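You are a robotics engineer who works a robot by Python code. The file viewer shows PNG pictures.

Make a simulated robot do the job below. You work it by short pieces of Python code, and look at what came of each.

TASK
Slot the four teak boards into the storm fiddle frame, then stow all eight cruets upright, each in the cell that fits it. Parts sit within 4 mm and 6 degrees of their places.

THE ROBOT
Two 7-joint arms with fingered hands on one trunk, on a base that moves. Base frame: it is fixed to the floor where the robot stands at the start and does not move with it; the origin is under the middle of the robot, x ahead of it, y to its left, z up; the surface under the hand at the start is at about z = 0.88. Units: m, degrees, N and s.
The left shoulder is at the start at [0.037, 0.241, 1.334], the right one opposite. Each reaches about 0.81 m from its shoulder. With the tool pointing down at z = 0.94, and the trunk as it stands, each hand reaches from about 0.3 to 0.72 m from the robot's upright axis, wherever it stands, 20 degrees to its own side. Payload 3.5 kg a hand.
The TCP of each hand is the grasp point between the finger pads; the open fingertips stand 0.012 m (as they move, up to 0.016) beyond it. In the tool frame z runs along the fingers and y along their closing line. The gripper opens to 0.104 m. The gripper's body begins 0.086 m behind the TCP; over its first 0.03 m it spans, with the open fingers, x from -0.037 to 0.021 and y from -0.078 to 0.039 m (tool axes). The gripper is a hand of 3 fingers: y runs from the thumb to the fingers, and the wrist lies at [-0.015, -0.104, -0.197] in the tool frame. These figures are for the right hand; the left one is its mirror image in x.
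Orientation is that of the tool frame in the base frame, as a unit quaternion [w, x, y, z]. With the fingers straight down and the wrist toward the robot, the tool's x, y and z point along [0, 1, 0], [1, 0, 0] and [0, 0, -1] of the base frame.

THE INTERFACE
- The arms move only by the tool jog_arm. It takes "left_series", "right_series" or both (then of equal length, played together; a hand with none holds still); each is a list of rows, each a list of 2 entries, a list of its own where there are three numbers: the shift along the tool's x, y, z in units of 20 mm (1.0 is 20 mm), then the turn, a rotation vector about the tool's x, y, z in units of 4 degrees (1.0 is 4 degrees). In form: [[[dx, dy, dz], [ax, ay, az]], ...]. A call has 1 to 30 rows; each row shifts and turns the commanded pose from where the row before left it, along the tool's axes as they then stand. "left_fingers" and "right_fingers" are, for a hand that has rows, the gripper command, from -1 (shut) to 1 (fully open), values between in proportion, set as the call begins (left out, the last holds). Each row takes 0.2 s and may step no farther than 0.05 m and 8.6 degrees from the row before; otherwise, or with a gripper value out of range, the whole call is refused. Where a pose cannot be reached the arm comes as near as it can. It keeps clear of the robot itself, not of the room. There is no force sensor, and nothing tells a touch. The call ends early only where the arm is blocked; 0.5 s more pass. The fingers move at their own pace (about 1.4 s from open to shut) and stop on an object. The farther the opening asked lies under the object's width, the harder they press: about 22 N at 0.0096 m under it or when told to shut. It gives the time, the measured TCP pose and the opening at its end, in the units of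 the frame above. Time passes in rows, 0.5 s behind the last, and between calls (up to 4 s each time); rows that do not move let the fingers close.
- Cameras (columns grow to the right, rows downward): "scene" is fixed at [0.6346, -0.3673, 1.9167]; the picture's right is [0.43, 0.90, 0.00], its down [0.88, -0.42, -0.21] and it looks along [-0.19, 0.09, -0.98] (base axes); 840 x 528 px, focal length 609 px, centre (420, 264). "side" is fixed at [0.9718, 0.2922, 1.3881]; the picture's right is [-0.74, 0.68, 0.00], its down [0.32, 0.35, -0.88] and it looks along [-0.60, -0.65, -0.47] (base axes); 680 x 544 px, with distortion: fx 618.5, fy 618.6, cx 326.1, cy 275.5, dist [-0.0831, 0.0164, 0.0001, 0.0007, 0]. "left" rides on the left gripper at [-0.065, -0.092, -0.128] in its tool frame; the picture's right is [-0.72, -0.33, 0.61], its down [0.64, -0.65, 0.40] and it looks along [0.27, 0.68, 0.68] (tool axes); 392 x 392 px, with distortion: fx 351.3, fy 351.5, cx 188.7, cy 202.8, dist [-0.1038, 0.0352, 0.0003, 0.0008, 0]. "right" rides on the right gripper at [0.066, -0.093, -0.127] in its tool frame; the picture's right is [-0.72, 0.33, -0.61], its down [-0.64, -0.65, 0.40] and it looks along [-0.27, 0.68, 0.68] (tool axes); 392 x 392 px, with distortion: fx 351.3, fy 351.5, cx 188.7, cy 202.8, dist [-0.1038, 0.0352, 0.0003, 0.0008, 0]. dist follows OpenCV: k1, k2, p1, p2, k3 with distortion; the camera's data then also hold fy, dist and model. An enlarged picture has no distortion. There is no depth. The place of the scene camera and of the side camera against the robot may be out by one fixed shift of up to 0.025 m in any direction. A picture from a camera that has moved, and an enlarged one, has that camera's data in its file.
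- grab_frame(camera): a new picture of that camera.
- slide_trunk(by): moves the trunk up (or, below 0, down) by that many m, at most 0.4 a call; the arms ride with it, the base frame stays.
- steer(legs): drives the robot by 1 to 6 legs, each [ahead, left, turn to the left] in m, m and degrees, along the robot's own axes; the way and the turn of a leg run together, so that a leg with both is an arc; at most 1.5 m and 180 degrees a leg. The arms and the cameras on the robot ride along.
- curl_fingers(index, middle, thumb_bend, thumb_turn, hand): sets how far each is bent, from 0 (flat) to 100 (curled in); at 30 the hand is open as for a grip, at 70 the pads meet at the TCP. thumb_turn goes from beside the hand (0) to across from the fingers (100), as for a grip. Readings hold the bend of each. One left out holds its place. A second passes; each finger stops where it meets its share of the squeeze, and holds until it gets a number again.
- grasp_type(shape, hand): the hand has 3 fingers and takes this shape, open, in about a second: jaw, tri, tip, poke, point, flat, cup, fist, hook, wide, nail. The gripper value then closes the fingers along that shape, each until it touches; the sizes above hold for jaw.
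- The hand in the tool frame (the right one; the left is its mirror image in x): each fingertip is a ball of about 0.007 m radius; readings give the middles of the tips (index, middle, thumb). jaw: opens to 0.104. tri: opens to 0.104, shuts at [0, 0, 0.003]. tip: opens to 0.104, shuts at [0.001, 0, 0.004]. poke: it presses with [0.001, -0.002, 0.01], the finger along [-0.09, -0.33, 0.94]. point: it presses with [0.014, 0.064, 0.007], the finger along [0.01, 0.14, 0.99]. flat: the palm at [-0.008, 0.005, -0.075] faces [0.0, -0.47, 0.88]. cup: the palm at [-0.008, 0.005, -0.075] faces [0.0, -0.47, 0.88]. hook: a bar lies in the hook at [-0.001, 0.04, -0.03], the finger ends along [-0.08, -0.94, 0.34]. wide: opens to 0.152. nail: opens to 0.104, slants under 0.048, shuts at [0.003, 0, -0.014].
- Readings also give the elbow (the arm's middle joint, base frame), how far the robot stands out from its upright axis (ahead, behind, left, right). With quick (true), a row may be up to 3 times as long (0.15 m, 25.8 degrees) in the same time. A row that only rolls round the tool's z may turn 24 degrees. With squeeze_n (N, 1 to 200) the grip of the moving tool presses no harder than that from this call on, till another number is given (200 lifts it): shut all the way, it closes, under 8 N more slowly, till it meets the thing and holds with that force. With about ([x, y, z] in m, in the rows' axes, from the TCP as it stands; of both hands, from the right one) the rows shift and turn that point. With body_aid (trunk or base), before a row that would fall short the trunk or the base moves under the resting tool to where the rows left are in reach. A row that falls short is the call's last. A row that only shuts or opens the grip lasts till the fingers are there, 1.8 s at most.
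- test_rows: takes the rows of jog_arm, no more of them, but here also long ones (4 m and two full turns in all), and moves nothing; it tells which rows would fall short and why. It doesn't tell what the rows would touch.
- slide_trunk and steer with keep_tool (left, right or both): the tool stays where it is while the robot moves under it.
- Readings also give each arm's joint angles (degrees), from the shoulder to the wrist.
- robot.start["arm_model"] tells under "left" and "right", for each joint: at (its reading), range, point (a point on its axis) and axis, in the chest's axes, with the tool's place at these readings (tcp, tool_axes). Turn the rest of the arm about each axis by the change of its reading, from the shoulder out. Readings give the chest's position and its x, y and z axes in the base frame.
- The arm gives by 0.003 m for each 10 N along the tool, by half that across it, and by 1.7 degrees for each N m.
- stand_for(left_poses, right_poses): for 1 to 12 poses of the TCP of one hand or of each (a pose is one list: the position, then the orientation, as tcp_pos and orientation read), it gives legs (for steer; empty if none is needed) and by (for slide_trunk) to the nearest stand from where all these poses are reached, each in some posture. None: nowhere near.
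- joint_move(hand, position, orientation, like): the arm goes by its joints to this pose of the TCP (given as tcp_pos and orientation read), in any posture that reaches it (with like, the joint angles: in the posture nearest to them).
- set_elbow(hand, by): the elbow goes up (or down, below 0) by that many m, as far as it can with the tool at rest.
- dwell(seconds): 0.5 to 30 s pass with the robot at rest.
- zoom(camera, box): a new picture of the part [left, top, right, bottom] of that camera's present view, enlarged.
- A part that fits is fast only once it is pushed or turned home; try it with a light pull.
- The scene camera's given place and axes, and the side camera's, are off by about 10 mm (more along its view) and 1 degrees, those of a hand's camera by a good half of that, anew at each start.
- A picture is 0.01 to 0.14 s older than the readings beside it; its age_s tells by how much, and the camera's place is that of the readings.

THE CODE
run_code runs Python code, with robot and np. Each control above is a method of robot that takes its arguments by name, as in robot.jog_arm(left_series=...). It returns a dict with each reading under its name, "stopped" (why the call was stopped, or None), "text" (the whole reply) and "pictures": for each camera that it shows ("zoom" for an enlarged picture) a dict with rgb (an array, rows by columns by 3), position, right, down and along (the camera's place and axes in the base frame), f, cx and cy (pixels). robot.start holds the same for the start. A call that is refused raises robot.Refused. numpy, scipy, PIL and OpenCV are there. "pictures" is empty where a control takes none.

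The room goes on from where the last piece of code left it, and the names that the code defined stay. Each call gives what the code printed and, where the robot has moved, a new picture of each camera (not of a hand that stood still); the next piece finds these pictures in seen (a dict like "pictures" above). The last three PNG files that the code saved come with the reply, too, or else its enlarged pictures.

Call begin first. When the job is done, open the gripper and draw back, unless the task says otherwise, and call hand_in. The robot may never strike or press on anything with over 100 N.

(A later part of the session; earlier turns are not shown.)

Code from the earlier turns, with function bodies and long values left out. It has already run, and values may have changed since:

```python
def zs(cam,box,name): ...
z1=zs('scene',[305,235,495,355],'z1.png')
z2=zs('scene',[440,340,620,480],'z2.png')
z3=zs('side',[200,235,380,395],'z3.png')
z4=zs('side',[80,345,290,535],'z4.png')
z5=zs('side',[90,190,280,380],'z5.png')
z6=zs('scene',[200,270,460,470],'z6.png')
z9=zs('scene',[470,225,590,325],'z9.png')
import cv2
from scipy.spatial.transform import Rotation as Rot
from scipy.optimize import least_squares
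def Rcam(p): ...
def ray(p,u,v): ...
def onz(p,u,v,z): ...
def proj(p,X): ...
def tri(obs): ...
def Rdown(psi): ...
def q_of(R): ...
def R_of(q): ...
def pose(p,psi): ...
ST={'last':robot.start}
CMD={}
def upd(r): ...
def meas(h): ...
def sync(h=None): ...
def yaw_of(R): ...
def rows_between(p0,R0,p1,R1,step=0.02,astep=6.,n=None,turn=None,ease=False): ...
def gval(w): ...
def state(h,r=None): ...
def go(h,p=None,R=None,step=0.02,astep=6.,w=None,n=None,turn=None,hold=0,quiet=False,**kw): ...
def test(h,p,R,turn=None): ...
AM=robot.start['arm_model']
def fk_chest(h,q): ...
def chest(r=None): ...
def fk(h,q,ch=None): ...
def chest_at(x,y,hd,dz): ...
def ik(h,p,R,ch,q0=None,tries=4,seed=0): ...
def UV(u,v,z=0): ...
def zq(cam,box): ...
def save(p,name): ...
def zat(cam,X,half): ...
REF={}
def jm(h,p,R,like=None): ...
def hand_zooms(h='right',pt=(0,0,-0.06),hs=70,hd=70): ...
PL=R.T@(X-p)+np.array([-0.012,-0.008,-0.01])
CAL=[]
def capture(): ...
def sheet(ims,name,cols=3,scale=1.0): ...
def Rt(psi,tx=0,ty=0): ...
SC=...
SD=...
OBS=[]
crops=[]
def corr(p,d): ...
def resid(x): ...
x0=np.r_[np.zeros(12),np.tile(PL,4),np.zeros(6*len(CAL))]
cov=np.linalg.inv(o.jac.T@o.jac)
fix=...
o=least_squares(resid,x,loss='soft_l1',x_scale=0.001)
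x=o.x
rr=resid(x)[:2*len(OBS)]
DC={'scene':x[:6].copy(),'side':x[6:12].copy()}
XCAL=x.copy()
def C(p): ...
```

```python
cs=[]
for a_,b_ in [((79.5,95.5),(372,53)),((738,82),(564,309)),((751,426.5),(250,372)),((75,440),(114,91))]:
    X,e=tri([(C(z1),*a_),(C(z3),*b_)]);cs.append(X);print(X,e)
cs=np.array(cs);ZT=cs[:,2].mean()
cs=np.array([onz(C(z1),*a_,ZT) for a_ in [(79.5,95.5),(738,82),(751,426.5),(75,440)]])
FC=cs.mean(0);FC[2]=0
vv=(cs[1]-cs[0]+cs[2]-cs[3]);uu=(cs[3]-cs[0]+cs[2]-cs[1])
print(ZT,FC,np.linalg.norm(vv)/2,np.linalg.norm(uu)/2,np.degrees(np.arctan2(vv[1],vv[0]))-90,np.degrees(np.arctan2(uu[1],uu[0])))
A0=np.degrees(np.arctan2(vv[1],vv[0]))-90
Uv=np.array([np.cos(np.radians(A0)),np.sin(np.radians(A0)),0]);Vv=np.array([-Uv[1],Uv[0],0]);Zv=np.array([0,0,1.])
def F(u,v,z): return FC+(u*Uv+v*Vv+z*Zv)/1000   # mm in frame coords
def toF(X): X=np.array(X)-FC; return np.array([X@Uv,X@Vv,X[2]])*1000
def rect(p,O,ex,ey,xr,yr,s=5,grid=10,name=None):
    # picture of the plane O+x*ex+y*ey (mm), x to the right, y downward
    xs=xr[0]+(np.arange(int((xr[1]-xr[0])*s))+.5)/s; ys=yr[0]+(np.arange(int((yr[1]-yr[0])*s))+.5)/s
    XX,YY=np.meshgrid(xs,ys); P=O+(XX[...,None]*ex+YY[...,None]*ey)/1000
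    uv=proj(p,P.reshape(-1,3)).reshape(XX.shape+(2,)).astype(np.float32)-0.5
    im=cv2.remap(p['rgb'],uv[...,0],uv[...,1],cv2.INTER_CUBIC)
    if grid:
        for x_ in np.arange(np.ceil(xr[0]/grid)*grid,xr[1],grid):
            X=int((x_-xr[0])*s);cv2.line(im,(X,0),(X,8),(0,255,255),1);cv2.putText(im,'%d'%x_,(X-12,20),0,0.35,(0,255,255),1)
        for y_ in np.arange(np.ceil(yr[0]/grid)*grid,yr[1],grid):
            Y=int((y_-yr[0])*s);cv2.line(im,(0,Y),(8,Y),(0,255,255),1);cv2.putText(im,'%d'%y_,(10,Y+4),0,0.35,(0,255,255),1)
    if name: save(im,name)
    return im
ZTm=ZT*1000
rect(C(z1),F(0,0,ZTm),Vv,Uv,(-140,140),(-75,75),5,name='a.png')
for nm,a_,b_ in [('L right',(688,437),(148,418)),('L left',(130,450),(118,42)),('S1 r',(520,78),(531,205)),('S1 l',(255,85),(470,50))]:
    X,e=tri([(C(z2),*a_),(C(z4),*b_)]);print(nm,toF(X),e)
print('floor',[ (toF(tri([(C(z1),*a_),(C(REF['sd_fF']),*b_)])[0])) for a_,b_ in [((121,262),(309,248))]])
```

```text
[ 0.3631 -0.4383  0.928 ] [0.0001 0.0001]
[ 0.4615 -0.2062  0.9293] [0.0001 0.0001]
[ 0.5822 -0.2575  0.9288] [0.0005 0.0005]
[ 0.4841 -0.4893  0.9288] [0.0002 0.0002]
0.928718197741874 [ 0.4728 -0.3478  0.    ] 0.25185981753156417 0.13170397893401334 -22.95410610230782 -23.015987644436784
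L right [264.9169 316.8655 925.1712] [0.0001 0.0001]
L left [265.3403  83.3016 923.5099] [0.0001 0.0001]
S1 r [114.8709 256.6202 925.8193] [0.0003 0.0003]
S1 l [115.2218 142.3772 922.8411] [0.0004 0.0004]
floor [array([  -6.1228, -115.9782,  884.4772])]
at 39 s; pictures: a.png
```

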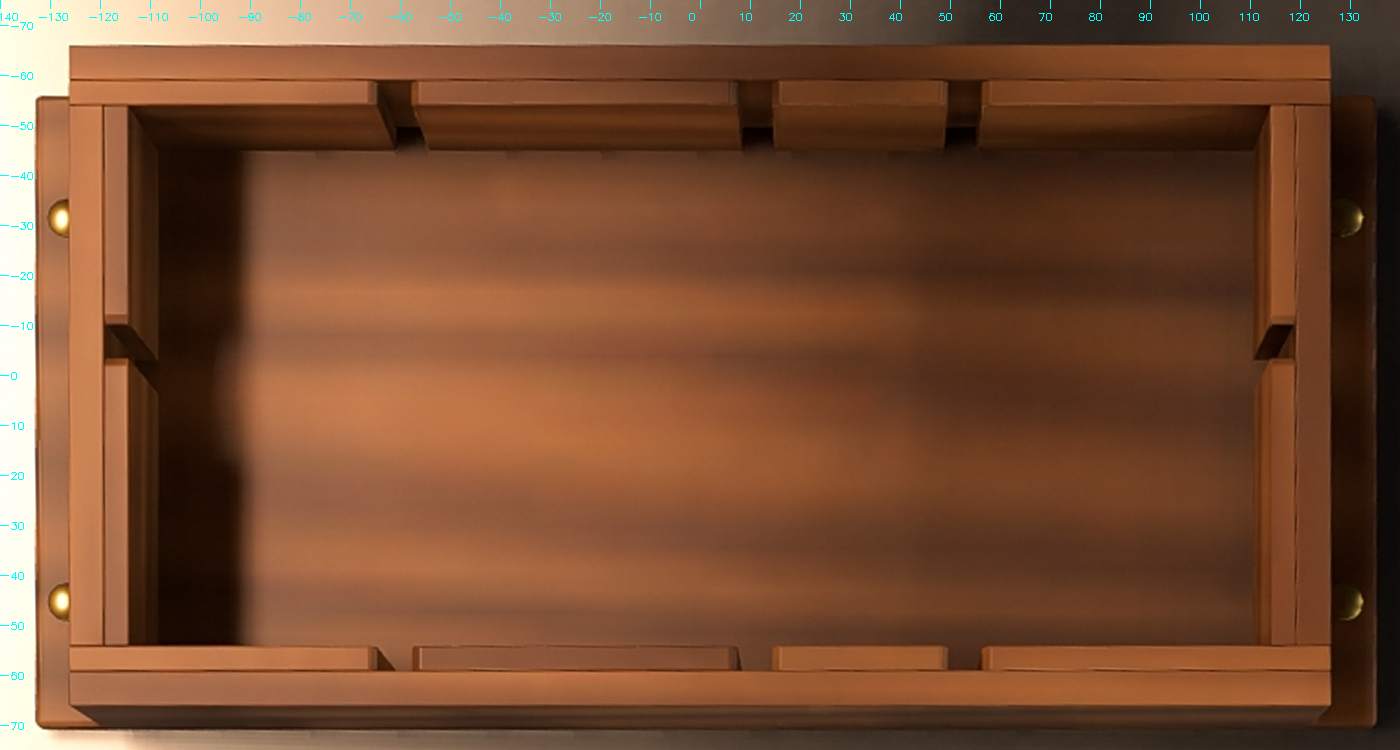

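```python
rect(C(z2),F(0,0,925.5),Vv,Uv,(70,330),(95,285),5,name='a.png')
sheet([CAL[10]['hz']['rgb'],CAL[10]['hz2']['rgb'],CAL[0]['hz']['rgb'],CAL[1]['hz']['rgb'],CAL[3]['hz']['rgb'],CAL[3]['hz2']['rgb']],'b.png',3)
```

```text
at 39 s; pictures: a.png, b.png
```

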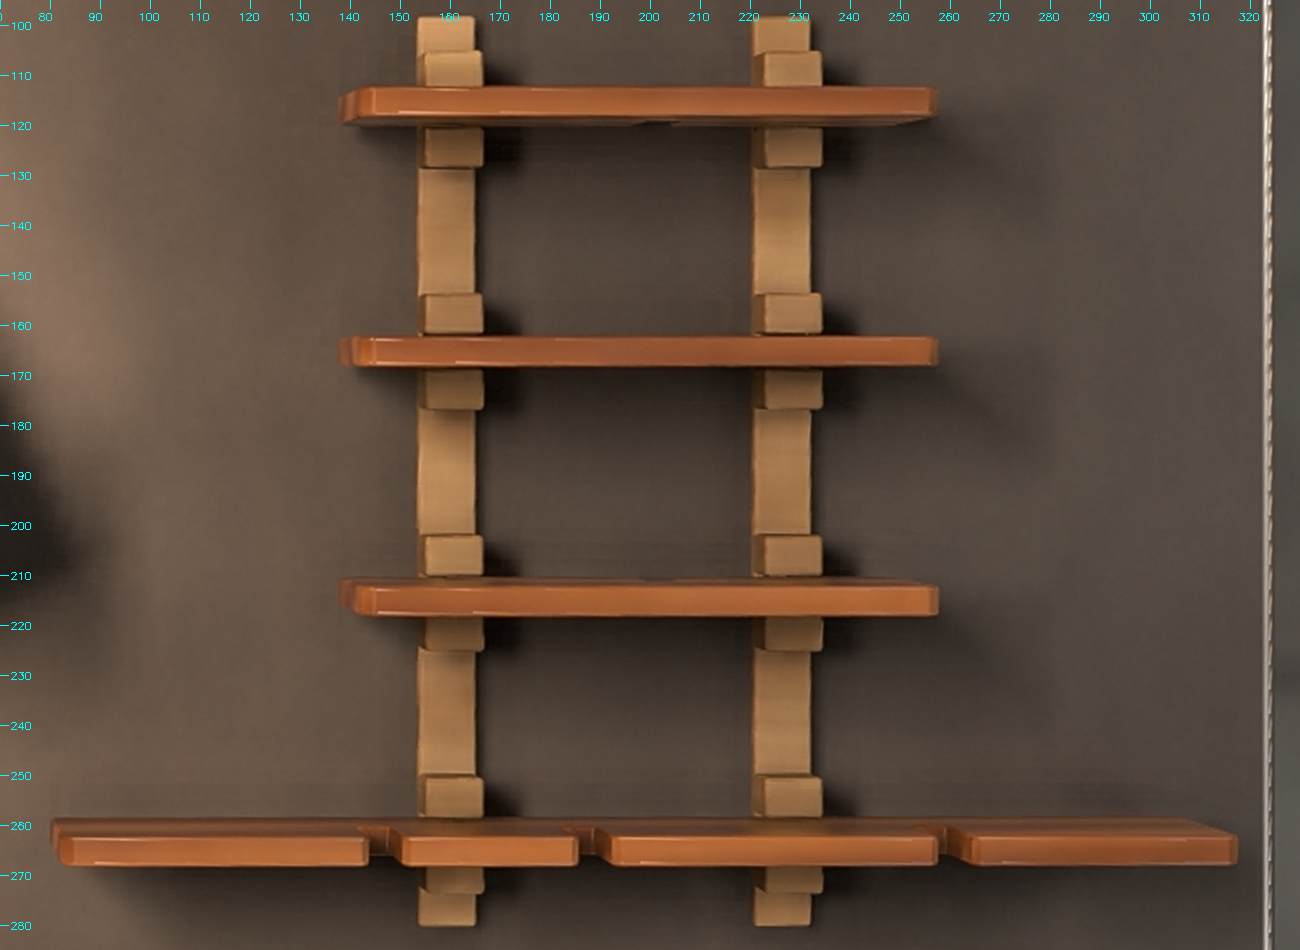

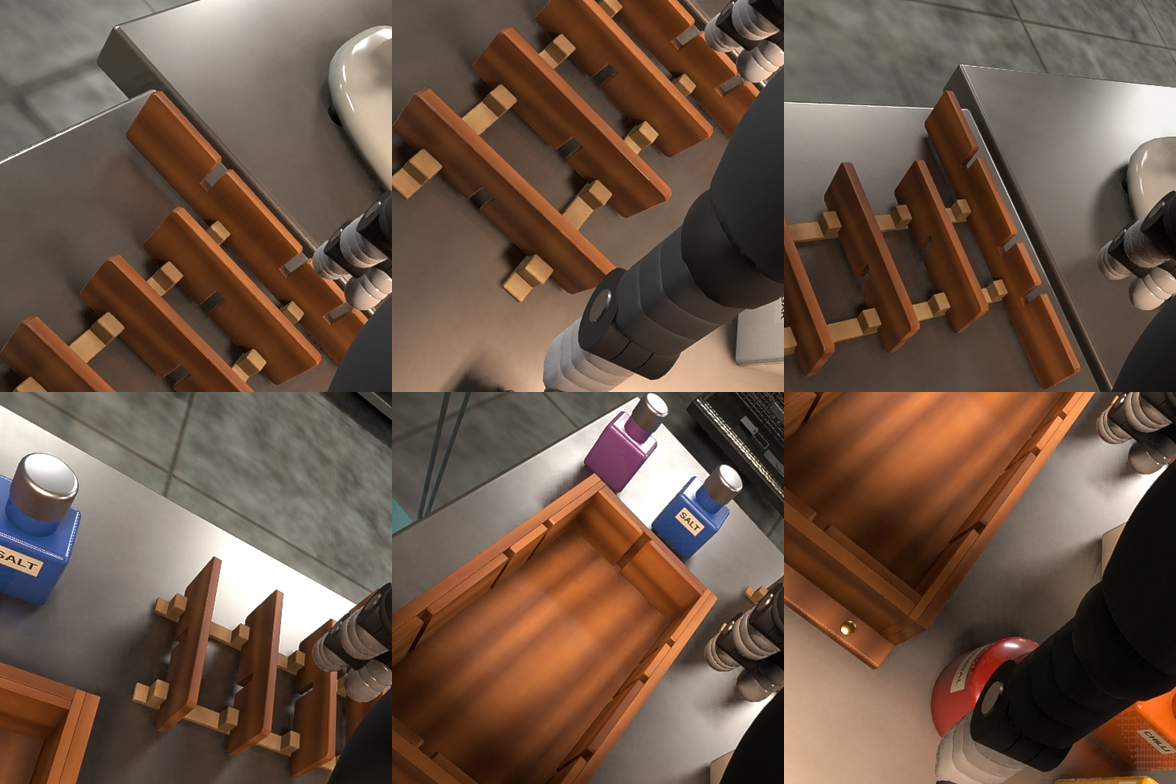

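```python
def CH(p,d=None):
    d=DH if d is None else d
    Rc=Rcam(p); q=dict(p); R2=Rc@Rot.from_rotvec(d[3:6]).as_matrix()
    q['position']=np.array(p['position'])+Rc@d[:3]; q['right'],q['down'],q['along']=R2.T; return q
capB=tri([(C(z9),428,359),(C(REF['sd_bp']),210,139)]);capP=tri([(C(z9),386,97),(C(REF['sd_bp']),497,60)]);print(toF(capB[0]),capB[1],toF(capP[0]),capP[1])
cor={'nl':F(-65.85,-125.9,ZTm),'nr':F(-65.85,125.9,ZTm),'fr':F(65.85,125.9,ZTm),'fl':F(65.85,-125.9,ZTm)}
HO=[];crops=[]
for i,c in enumerate(CAL):
    for key in ('hz','hz2'):
        p=c[key]
        for nm,X in cor.items():
            u,v=proj(p,X)[0]
            if 15<u<377 and 15<v<377 and (X-p['position'])@p['along']>0:
                im=cv2.resize(cv2.getRectSubPix(p['rgb'],(50,50),(u-.5,v-.5)),None,fx=4,fy=4,interpolation=cv2.INTER_CUBIC)
                cv2.circle(im,(100,100),2,(0,255,0),-1);cv2.putText(im,'%d %d %s %s'%(len(HO),i,key,nm),(2,12),0,0.45,(0,255,255),1)
                crops.append(im);HO.append((i,key,nm,u,v))
sheet(crops,'a.png',6)
ims=[rect(CAL[10]['hz2'],F(u,0,0),-Vv,-Zv,(-270,-130),(-935,-870),5) for u in (112.1,162.1,212.1)]+[rect(CAL[10]['hz'],F(212.1,0,0),-Vv,-Zv,(-270,-130),(-935,-870),5)]
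sheet(ims,'b.png',2)
```

```text
[  8.3023 215.8248 961.0167] [0.0002 0.0002] [-73.8132 207.6483 960.7172] [0.0002 0.0002]
at 39 s; pictures: a.png, b.png
```

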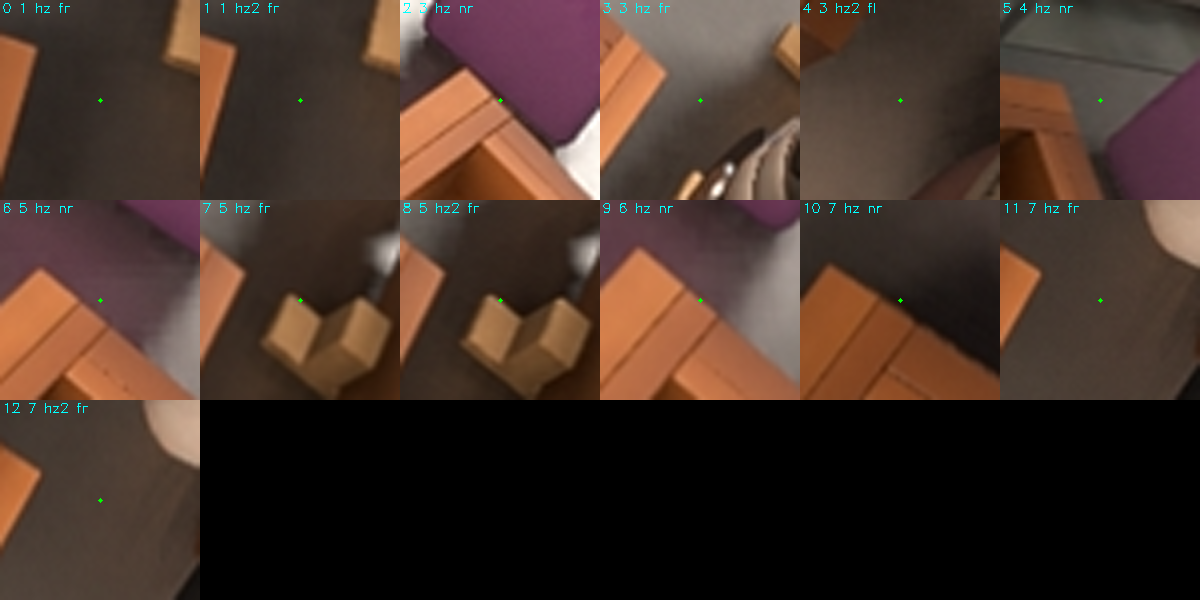

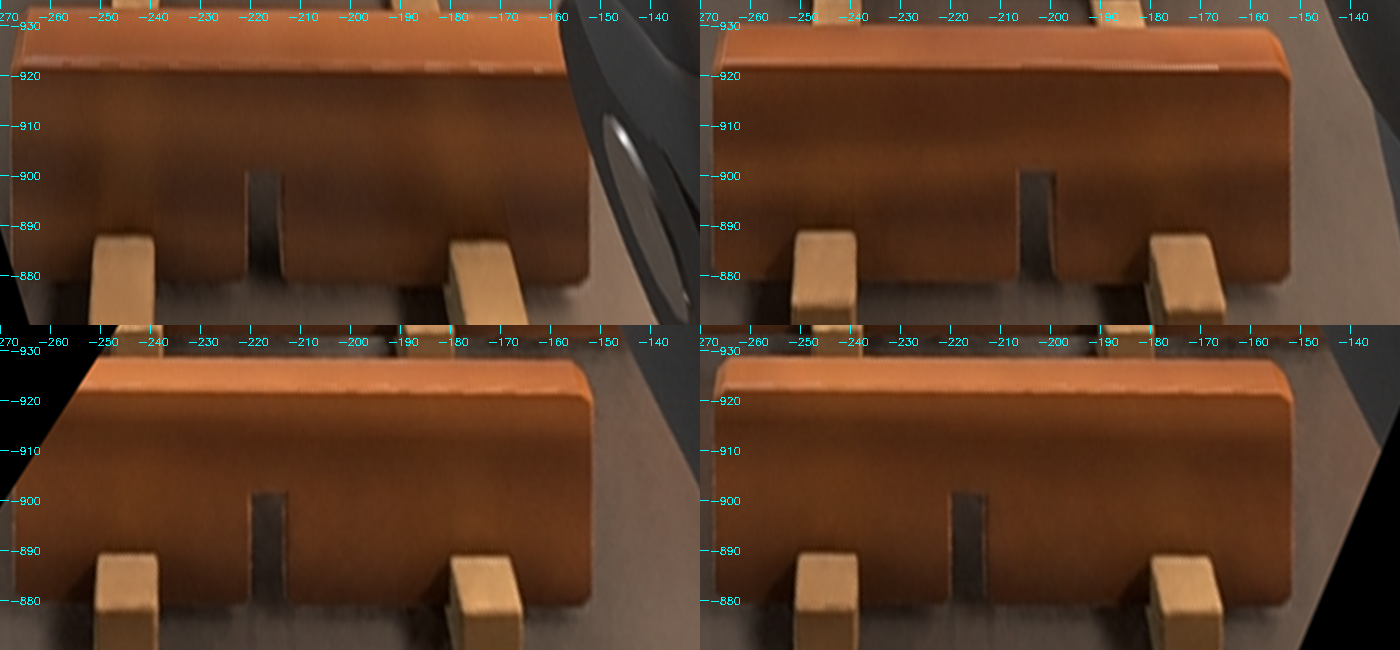

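```python
pk={0:(37,47),1:(236,46),2:(465,68),3:(667,73),5:(1063,83),6:(41,268),7:(245,273),8:(445,273),9:(640,248),10:(831,264),11:(1041,273),12:(41,473)}
HOBS=[]
for j,(a_,b_) in pk.items():
    i,key,nm,u,v=HO[j]; HOBS.append((i,key,cor[nm],u+((a_%200)-100)/4,v+((b_%200)-100)/4))
HOBS.append((3,'hz2',F(-31.5,-131,0)*0+tri([(C(REF['sc_fL']),123,423)]*1+[(CH(CAL[3]['hz2'],np.zeros(6)),64,237)])[0],64,237));HOBS.pop()
def fitH():
    dp=XCAL[24:].reshape(-1,6)
    def f(d):
        o=[]
        for i,key,X,u,v in HOBS:
            p=dict(CAL[i][key]);p['position']=p['position']+dp[i,:3]
            o+=list(proj(CH(p,d),X)[0]-[u,v])
        return np.r_[o,d[:3]/0.006,d[3:]/0.012]
    o=least_squares(f,np.zeros(6),x_scale=0.001,loss='soft_l1');print(o.x[:3]*1000,np.degrees(o.x[3:]),o.fun.round(1));return o.x
DH=fitH()
def wire(p,segs,im=None,col=(0,255,0),s=1):
    im=(p['rgb'].copy() if s==1 else cv2.resize(p['rgb'],None,fx=s,fy=s,interpolation=cv2.INTER_CUBIC)) if im is None else im
    for A,B in segs:
        P=A+np.linspace(0,1,12)[:,None]*(B-A)
        if ((P-p['position'])@p['along']).min()<0.02: continue
        uv=((proj(p,P)*s-0.5)*16).round().astype(np.int32); cv2.polylines(im,[uv],False,col,1,cv2.LINE_AA,4)
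    return im
def boxsegs(O,ex,ey,ez,xr,yr,zr):
    c=lambda i,j,k:O+(xr[i]*ex+yr[j]*ey+zr[k]*ez)/1000
    return [(c(0,j,k),c(1,j,k)) for j in(0,1) for k in (0,1)]+[(c(i,0,k),c(i,1,k)) for i in(0,1) for k in (0,1)]+[(c(i,j,0),c(i,j,1)) for i in(0,1) for j in (0,1)]
rk=[]
for u in (115.1,165.1,215.1): rk+=boxsegs(F(u,199.8,0),Uv,Vv,Zv,(-3,3),(-57.8,57.8),(882.5,925.5))
rk+=boxsegs(F(265.1,199.8,0),Uv,Vv,Zv,(-3,3),(-117.8,117.8),(882.5,925.5))
sheet([wire(CH(CAL[i][k]),rk,s=2) for i,k in ((10,'hz2'),(0,'hz'))],'a.png',2)
save(wire(C(z4),rk,s=2),'b.png')
```

```text
[ 7.9534  4.4253 -0.555 ] [-0.0065  0.013  -0.6163] [-0.6  1.9 -0.3  2.2  0.1  0.6 -1.1  0.9  0.5 -1.3  0.9 -1.  -0.6 -0.1 -0.5 -0.1 -1.   1.4  2.9 -1.8  0.5 -0.9  0.6 -0.9  1.3  0.7 -0.1 -0.   0.  -0.9]
at 39 s; pictures: a.png, b.png
```

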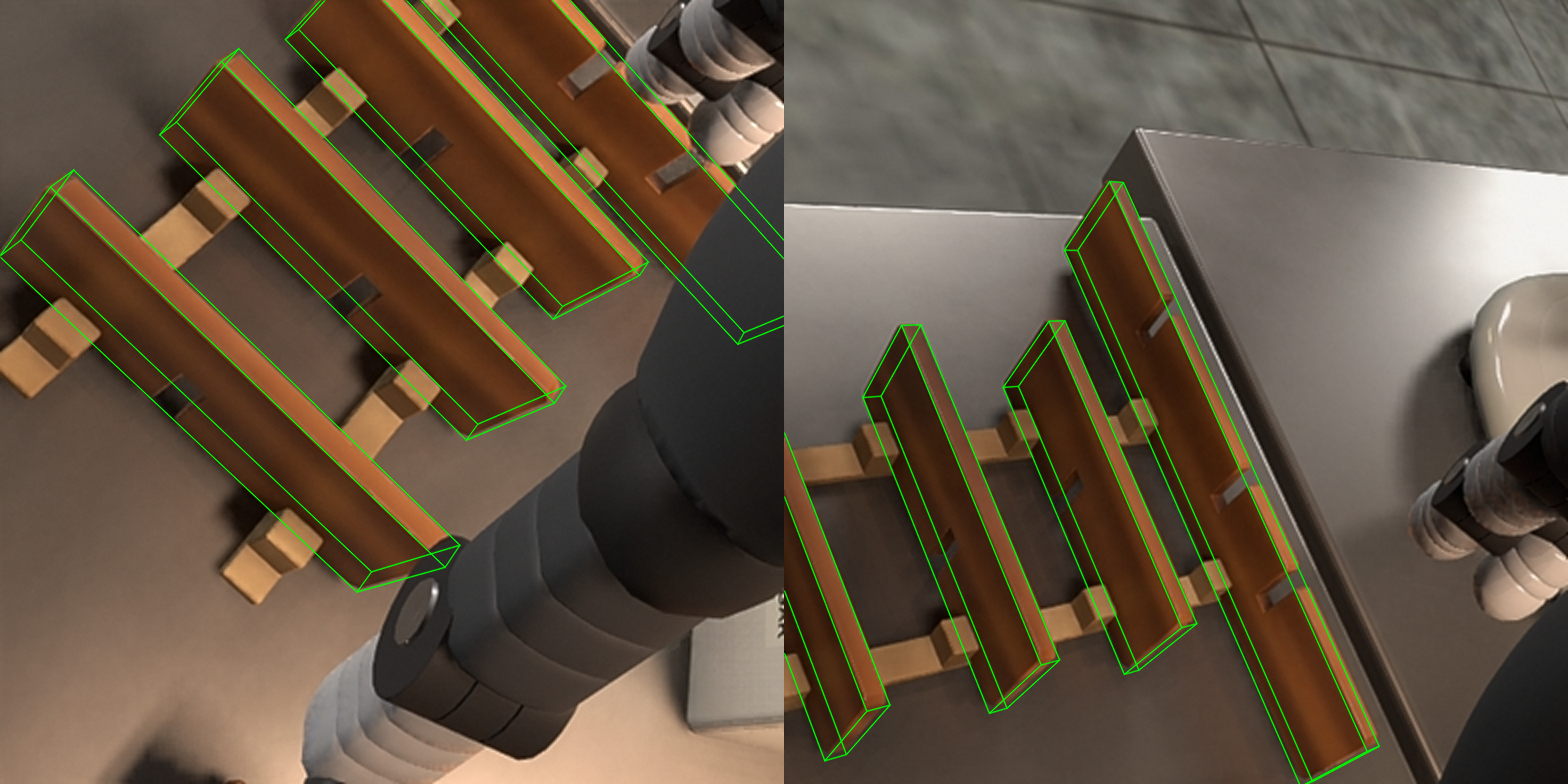

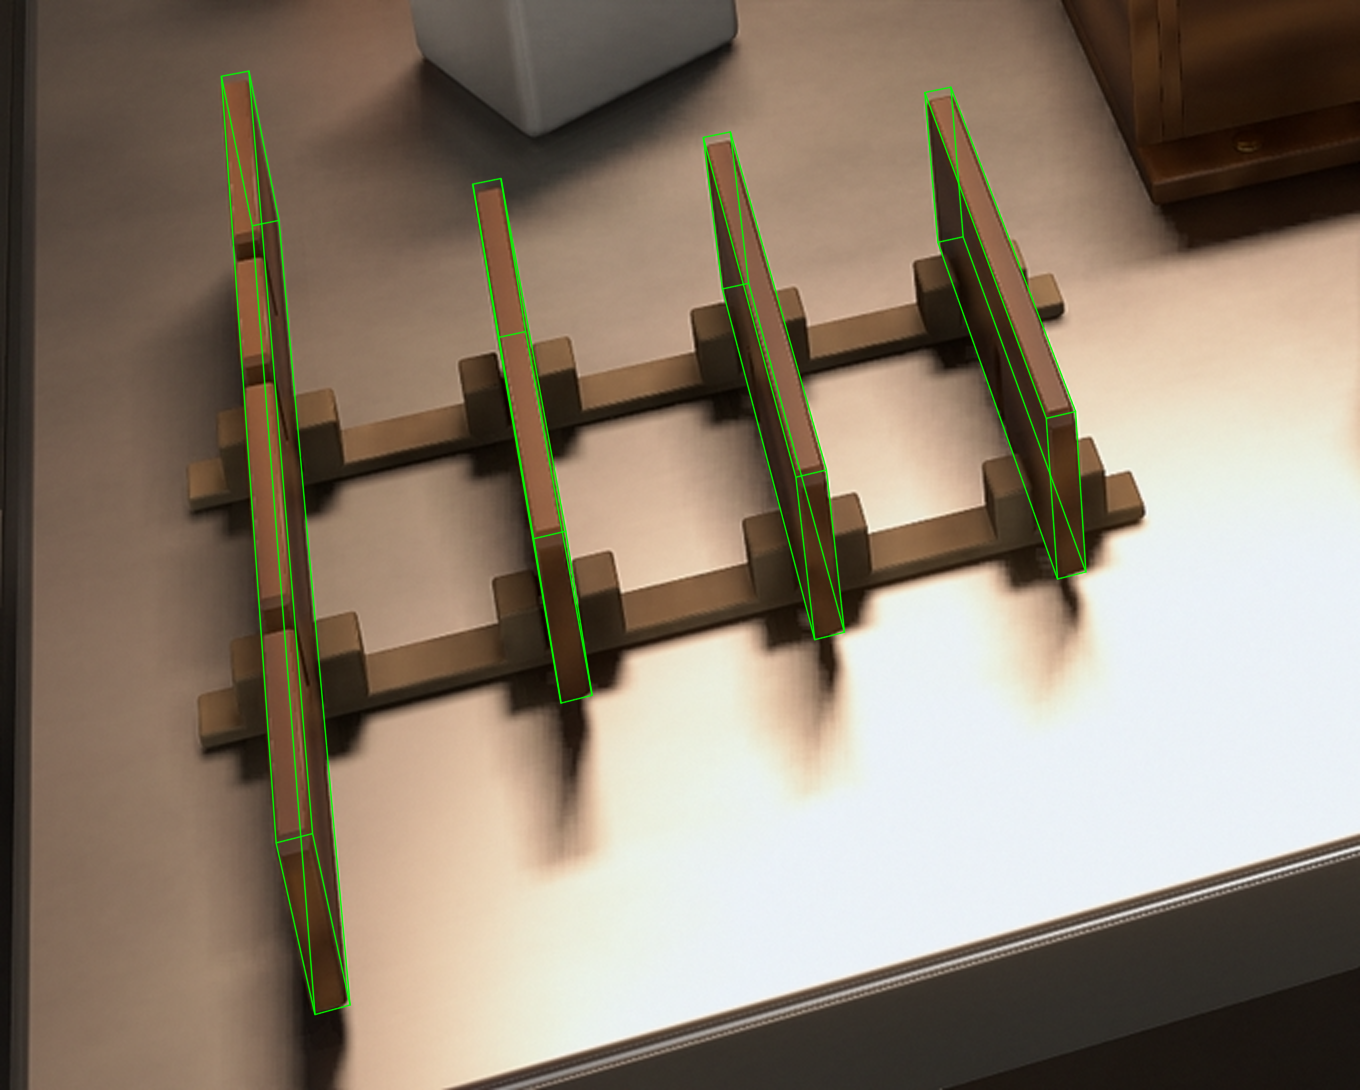

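```python
def swivel_scan(h,p,R,ch,n=40):
    rg=np.array(AM[h]['range']); lo,hi=rg[:,0],rg[:,1]; rs=np.random.RandomState(1); out=[]
    for t in range(n):
        s=lo+(hi-lo)*(0.1+0.8*rs.rand(7))
        def f(q):
            pp,RR,_=fk(h,q,ch); return np.r_[(pp-p)*1000,Rot.from_matrix(RR@R.T).as_rotvec()*300,(q-s)*0.002]
        o=least_squares(f,s,bounds=(lo,hi),max_nfev=30)
        if np.linalg.norm(o.fun[:6])<0.5: out.append(np.r_[o.x,np.min(np.minimum(o.x-lo,hi-o.x)),fk(h,o.x,ch)[2][3]*100])
    out=np.array(out)
    return out[np.argsort(-out[:,7])] if len(out) else out
for dz in (-0.1,0,0.1):
    ch=chest_at(0.198,0.078,-10,dz)
    for z in (925,1010):
        print(dz,z);print(swivel_scan('right',F(-6.9,-12,z),Rdown(A0+180),ch,24)[:6].round(0))
```

```text
-0.1 925
[[ 107.   63. -127.   97.  -63.   91.   39.   20.   32.  -45.  125.]
 [ 108.   62. -129.   97.  -62.   90.   39.   18.   33.  -45.  125.]
 [ 111.   61. -132.   97.  119.  -89. -142.   15.   33.  -45.  126.]
 [ -56.  129.   24.   97.  -48.   77.   30.   10.   36.  -42.  131.]
 [  67.   66.  -74.   97.  -77.  108.   45.    7.   30.  -45.  117.]
 [  63.   65.  -68.   97.  -78.  110.   46.    5.   30.  -45.  116.]]
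-0.1 1010
[[ -42.  125.   26.  101.  -47.   90.   34.   22.   32.  -43.  134.]
 [ -42.  126.   24.  101.  -47.   89.   34.   21.   32.  -43.  134.]
 [ -41.  126.   24.  101.  -46.   89.   34.   21.   32.  -43.  134.]
 [ -39.  130.   18.  101.  -43.   86.   30.   17.   33.  -42.  136.]
 [ 124.   64. -132.  101.  -56.   99.   42.   15.   31.  -45.  129.]
 [ 125.   64. -133.  101.  124.  -99. -138.   14.   31.  -45.  129.]]
0 925
[[  78.   55. -110.   80.  -71.   87.   33.   28.   33.  -43.  127.]
 [  87.   53. -124.   80.  -63.   81.   31.   23.   35.  -42.  130.]
 [  63.   57.  -86.   80.  -81.   96.   35.   19.   31.  -43.  124.]
 [  90.   51. -130.   80.  120.  -79. -151.   17.   36.  -42.  131.]
 [  91.   51. -132.   80.  121.  -78. -151.   15.   36.  -42.  131.]
 [  52.   55.  -70.   80.   92. -103. -144.   12.   30.  -42.  122.]]
0 1010
[[ 103.   58. -129.   91.  -60.   88.   35.   18.   33.  -44.  135.]
 [ 104.   57. -131.   91.  -60.   88.   35.   16.   33.  -44.  135.]
 [ 104.   57. -131.   91.  120.  -88. -145.   16.   33.  -44.  135.]
 [ 105.  -12.  133.   91.   44.   76.  -41.   11.   49.  -17.  138.]
 [  71.   63.  -84.   91.  -76.  105.   42.   10.   30.  -44.  128.]
 [  99.  -17.  123.   91.   53.   82.  -46.    6.   49.  -15.  135.]]
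0.1 925
[[  64.   39. -116.   52.  -64.   80.   19.   31.   36.  -37.  131.]
 [  65.   39. -117.   52.  -63.   79.   18.   30.   36.  -37.  132.]
 [  55.   41.  -94.   52.  -80.   87.   21.   28.   34.  -37.  129.]
 [  46.   40.  -72.   52.  -95.   95.   22.   20.   33.  -36.  127.]
 [  69.   -3.  129.   52.   59.   77.  -28.   18.   44.  -22.  131.]
 [  42.   39.  -64.   52. -101.   98.   21.   17.   32.  -36.  126.]]
0.1 1010
[[  77.   49. -117.   72.  -65.   84.   28.   30.   34.  -41.  137.]
 [  79.   49. -120.   72.  -64.   83.   28.   27.   34.  -41.  138.]
 [  74.   50. -112.   72.  111.  -87. -151.   21.   34.  -41.  137.]
 [  63.   52.  -92.   72.  -79.   94.   31.   21.   32.  -41.  134.]
 [  51.   51.  -72.   72.   91. -102. -148.   13.   30.  -40.  131.]
 [  82.  -10.  127.   72.   57.   79.  -37.   13.   47.  -18.  138.]]
at 39 s; pictures: none, as the robot has not moved
```

```python
go('right',F(30,20,1060),A0+20,step=0.03,w=0.026)
print(ST['last']['right_fingertips'])
r=upd(robot.slide_trunk(by=0.1,keep_tool='right'));sync('left');state('right')
test('right',F(-6.9,-12,1050),A0+180,turn=[0,0,-np.radians(160)])
```

```text
right t 41.7 pos [ 0.5076 -0.3419  1.0597] yaw -3.00 tilt [-0.08 -0.08] err mm [-0.6 -0.8 -0.3] w 0.0272 J [84.0, 97.9, -73.0, 137.6, 72.9, -61.8, 38.1] stopped None
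[[0.0062, 0.0204, 0.0038], [-0.0113, 0.0199, 0.004], [0.0005, -0.0208, 0.0036]]
right t 43.9 pos [ 0.5085 -0.3427  1.0602] yaw -2.84 tilt [0. 0.] err mm [ 0.3 -1.6  0.2] w 0.0273 J [70.9, 91.6, -86.2, 131.4, 51.1, -47.6, 47.4] stopped None
every row is in reach
right fingertips at the last pose, as now bent (base frame): [[0.441, -0.355, 1.047], [0.448, -0.339, 1.047], [0.48, -0.365, 1.048]]
at 44 s; pictures: scene, right, left, side
```

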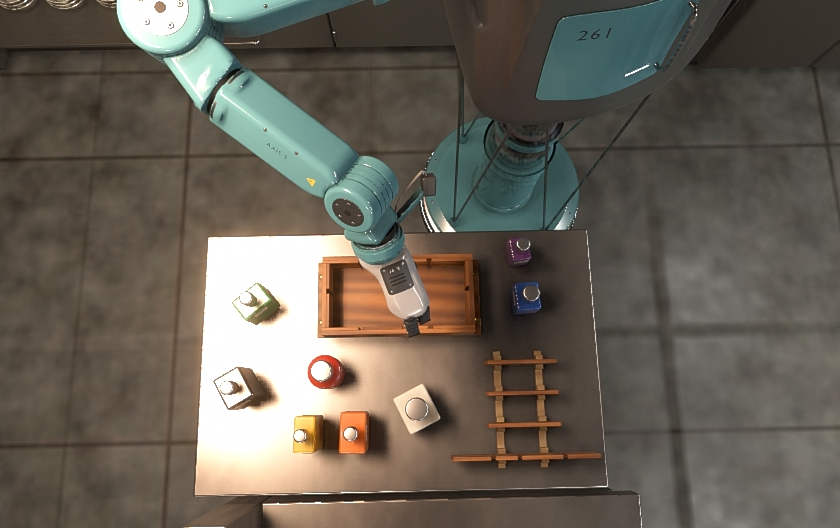

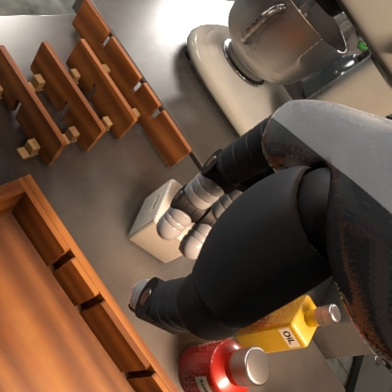

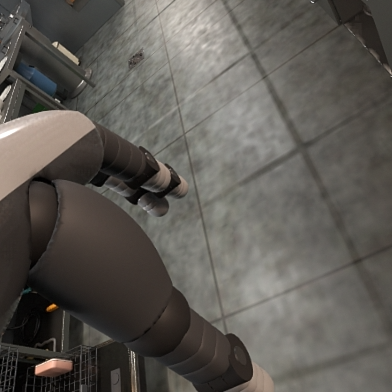

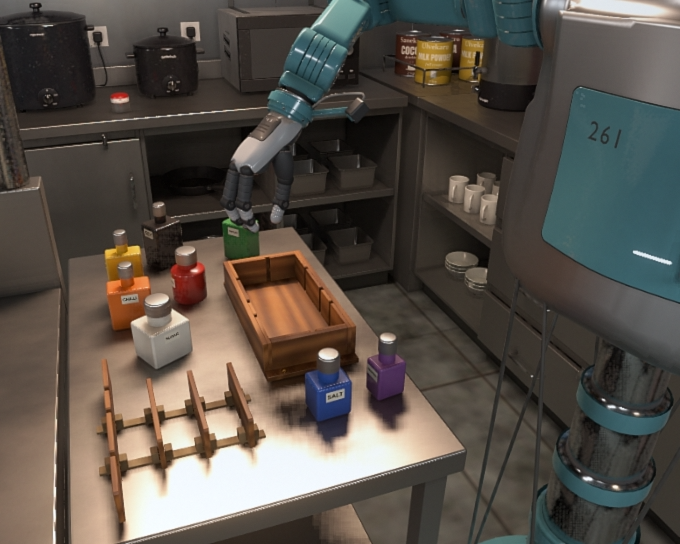

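```python
go('right',F(-6.9,-12,1040),A0+170,turn=[0,0,-np.radians(150)],astep=7)
print(ST['last']['right_elbow'])
p,R=meas('right');a=zat('side',p+np.array([0,0,0.03]),60);save(a,'a.png')
go('right',F(-6.9,-12,1000),A0+180)
test('right',F(-6.9,-12,915),A0+180)
```

```text
right t 48.6 pos [ 0.4621 -0.3575  1.0411] yaw 147.23 tilt [ 0.21 -0.15] err mm [ 0.3 -1.3  1.1] w 0.0273 J [78.9, 65.7, -90.2, 91.3, 111.7, -102.0, -131.2] stopped None
[0.2885, -0.4475, 1.3045]
right t 49.6 pos [ 0.4604 -0.357   0.9998] yaw 156.90 tilt [ 0.06 -0.1 ] err mm [-1.4 -0.8 -0.2] w 0.0273 J [74.9, 61.8, -91.9, 89.1, 105.8, -100.7, -140.0] stopped None
every row is in reach
right fingertips at the last pose, as now bent (base frame): [[0.441, -0.355, 0.911], [0.448, -0.339, 0.911], [0.48, -0.365, 0.912]]
at 50 s; pictures: scene, right, side, a.png
```

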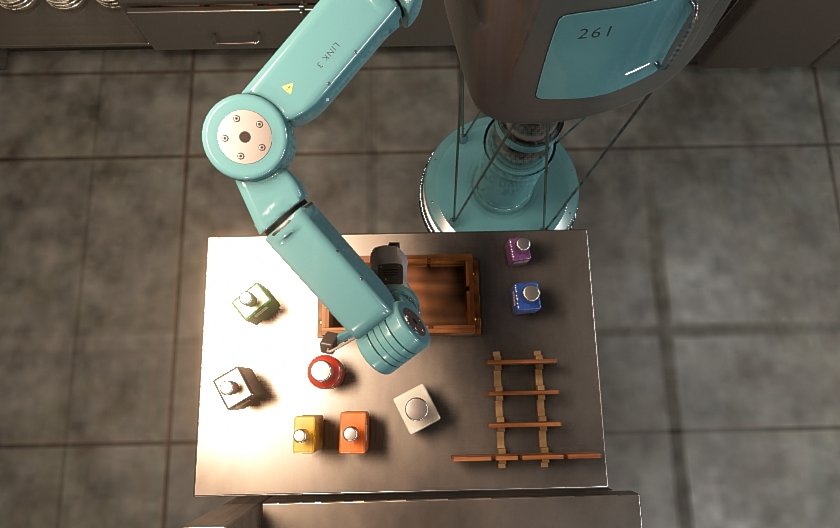

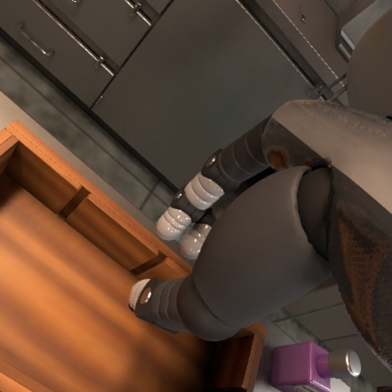

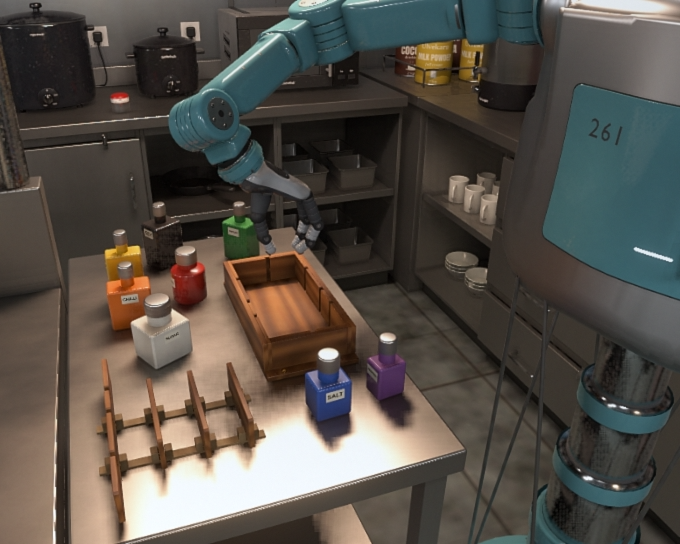

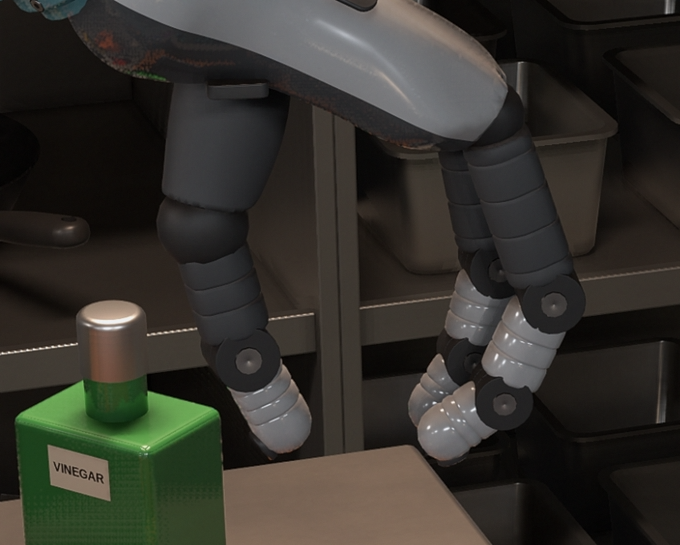

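```python
go('right',F(0,-5,1045),A0+170,quiet=True)
go('right',F(60,40,1050),A0+20,turn=[0,0,np.radians(150)],astep=7)
test('right',F(265.1,211.8,990),A0)
test('right',F(265.1,211.8,912),A0)
```

```text
right t 55.5 pos [ 0.5437 -0.3356  1.0501] yaw -2.84 tilt [0.   0.16] err mm [ 0.  -1.2  0.1] w 0.0273 J [69.1, 83.5, -84.2, 125.1, 50.1, -49.3, 48.6] stopped None
every row is in reach
right fingertips at the last pose, as now bent (base frame): [[0.82, -0.259, 0.986], [0.813, -0.275, 0.986], [0.781, -0.249, 0.987]]
every row is in reach
right fingertips at the last pose, as now bent (base frame): [[0.82, -0.259, 0.908], [0.813, -0.275, 0.908], [0.781, -0.249, 0.909]]
at 55 s; pictures: scene, right, side
```

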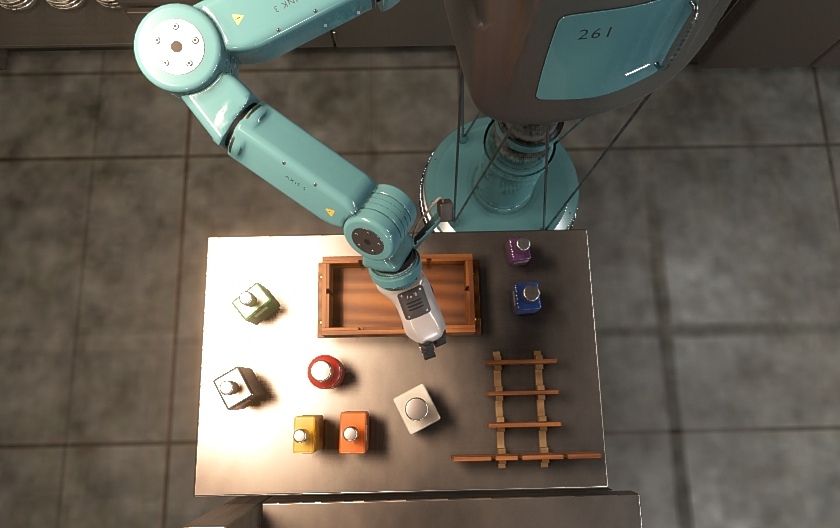

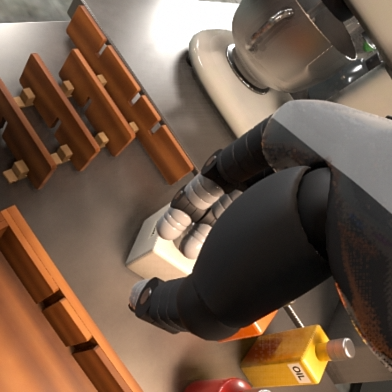

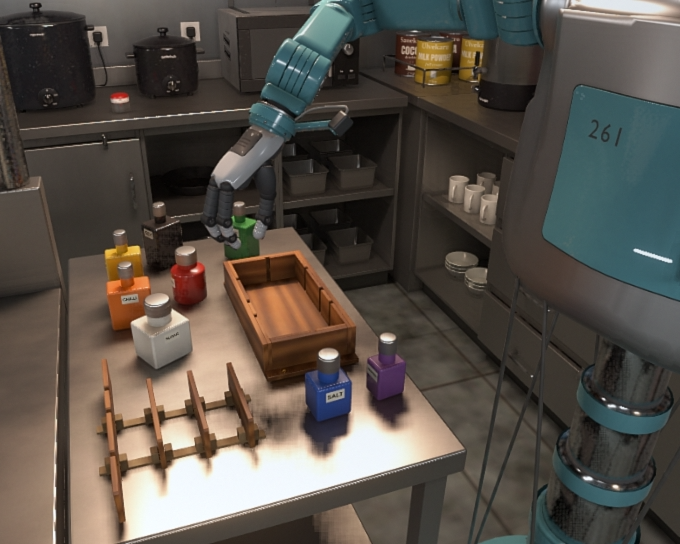

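```python
CMD['right']=(CMD['right'][0]+np.array([-0.00035,-0.001,0.0003]),CMD['right'][1])
go('right',F(265.1,211.8,1000),A0,step=0.025,quiet=True)
go('right',F(265.1,211.8,945),A0,step=0.015)
def views(X,hs=70,hd=60):
    return C(zat('scene',X,hs)),C(zat('side',X,hd))
a,b=views(F(265,200,935));print(toF(meas('right')[0]))
save(a,'a.png');save(b,'b.png')
```

```text
right t 59.3 pos [ 0.7992 -0.2539  0.9434] yaw -23.00 tilt [0.22 0.29] err mm [-0.3  2.3 -1.6] w 0.0273 J [68.5, 22.1, -82.4, 52.3, 41.2, -51.3, 58.9] stopped None
[263.9077 213.7709 943.4   ]
at 59 s; pictures: scene, right, side, a.png, b.png
```

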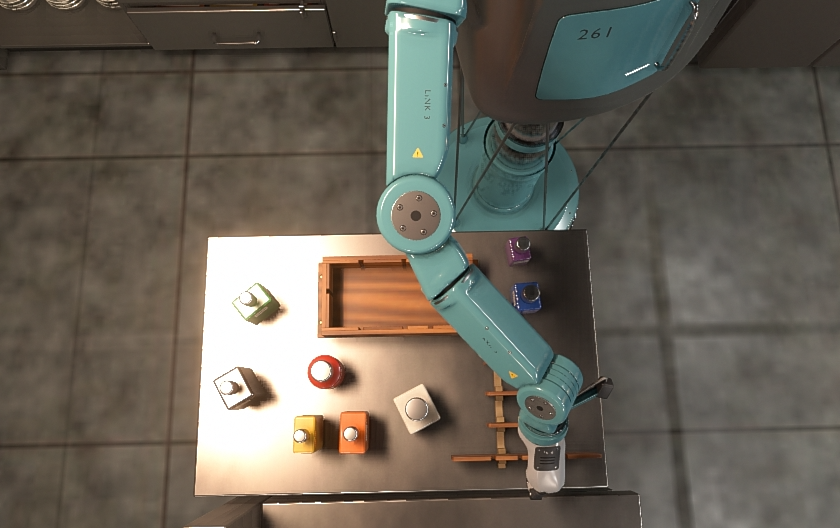

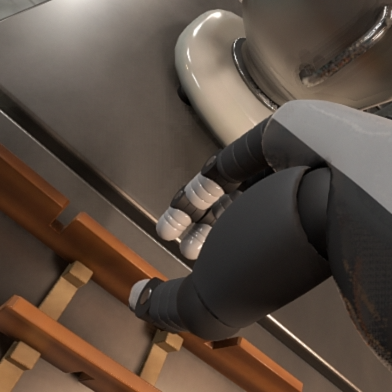

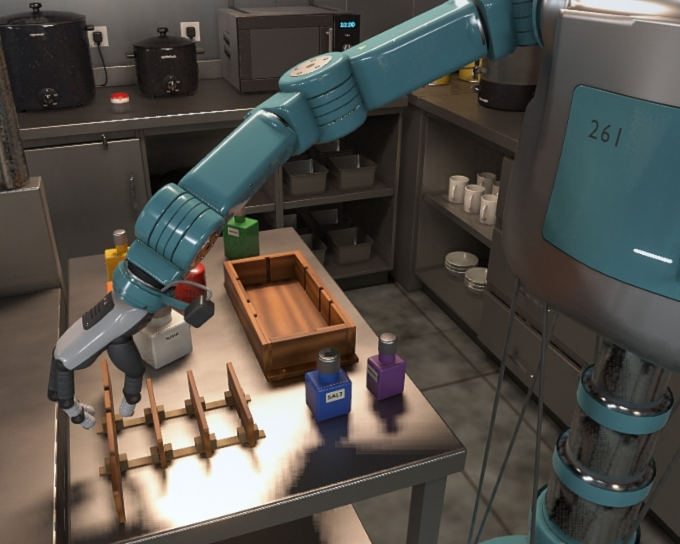

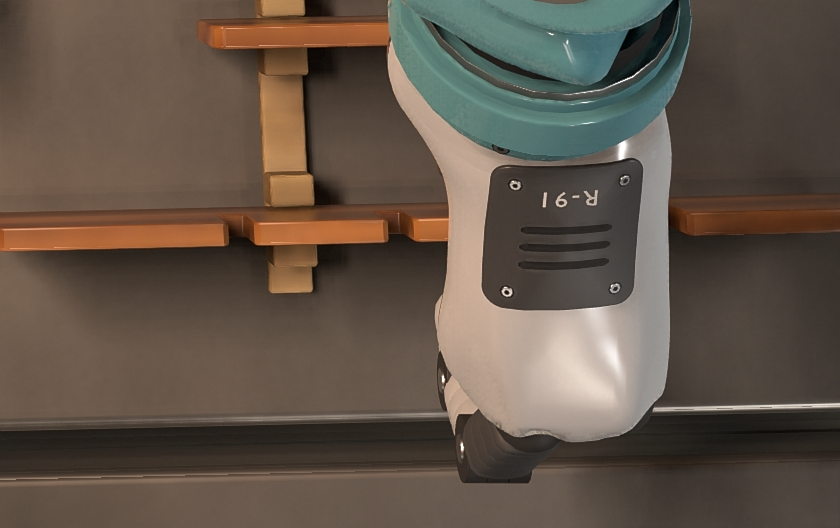

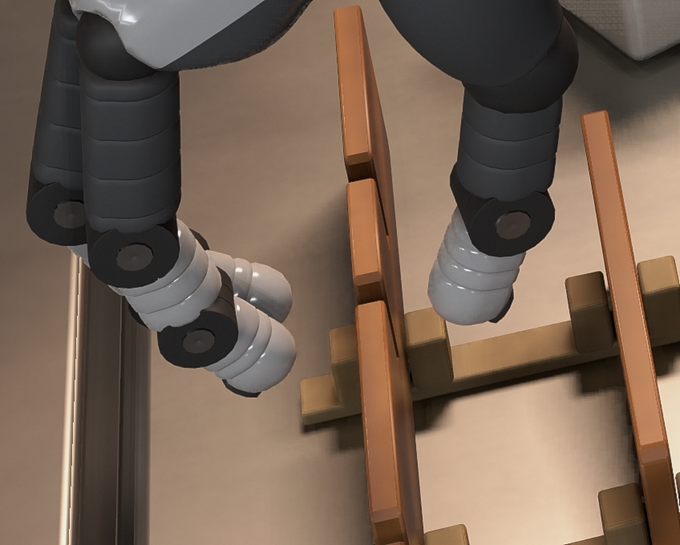

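```python
r=upd(robot.dwell(seconds=0.5));state('right')
go('right',F(265.4,211.3,917),A0,step=0.008,hold=2)
print(toF(meas('right')[0]))
go('right',w=0.012,hold=3,quiet=True)
r=go('right',w=0.0,hold=6)
print(r['right_fingertips'],r['right_bend'])
a,b=views(F(265,200,915),hs=90,hd=75);save(a,'a.png');save(b,'b.png')
```

```text
right t 59.8 pos [ 0.7992 -0.254   0.9433] yaw -23.00 tilt [0.22 0.29] err mm [-0.3  2.2 -1.7] w 0.0273 J [68.5, 22.0, -82.4, 52.2, 41.1, -51.3, 58.9] stopped None
right t 61.0 pos [ 0.8    -0.2564  0.9159] yaw -23.00 tilt [0.22 0.29] err mm [ 0.4  0.4 -1.1] w 0.0273 J [66.2, 19.0, -82.2, 45.5, 40.5, -46.9, 57.5] stopped None
[265.6194 211.7808 915.9   ]
right t 65.0 pos [ 0.8004 -0.2563  0.9161] yaw -22.84 tilt [ 0.16 -0.03] err mm [ 0.8  0.5 -0.9] w 0.0029 J [66.2, 19.0, -82.3, 45.6, 40.5, -46.9, 57.5] stopped None
[[0.0047, 0.0074, 0.0023], [-0.0124, 0.0064, 0.0041], [-0.0005, -0.0079, 0.0019]] [70.0, 70.0, 69.0, 100.0]
at 65 s; pictures: scene, right, side, a.png, b.png
```

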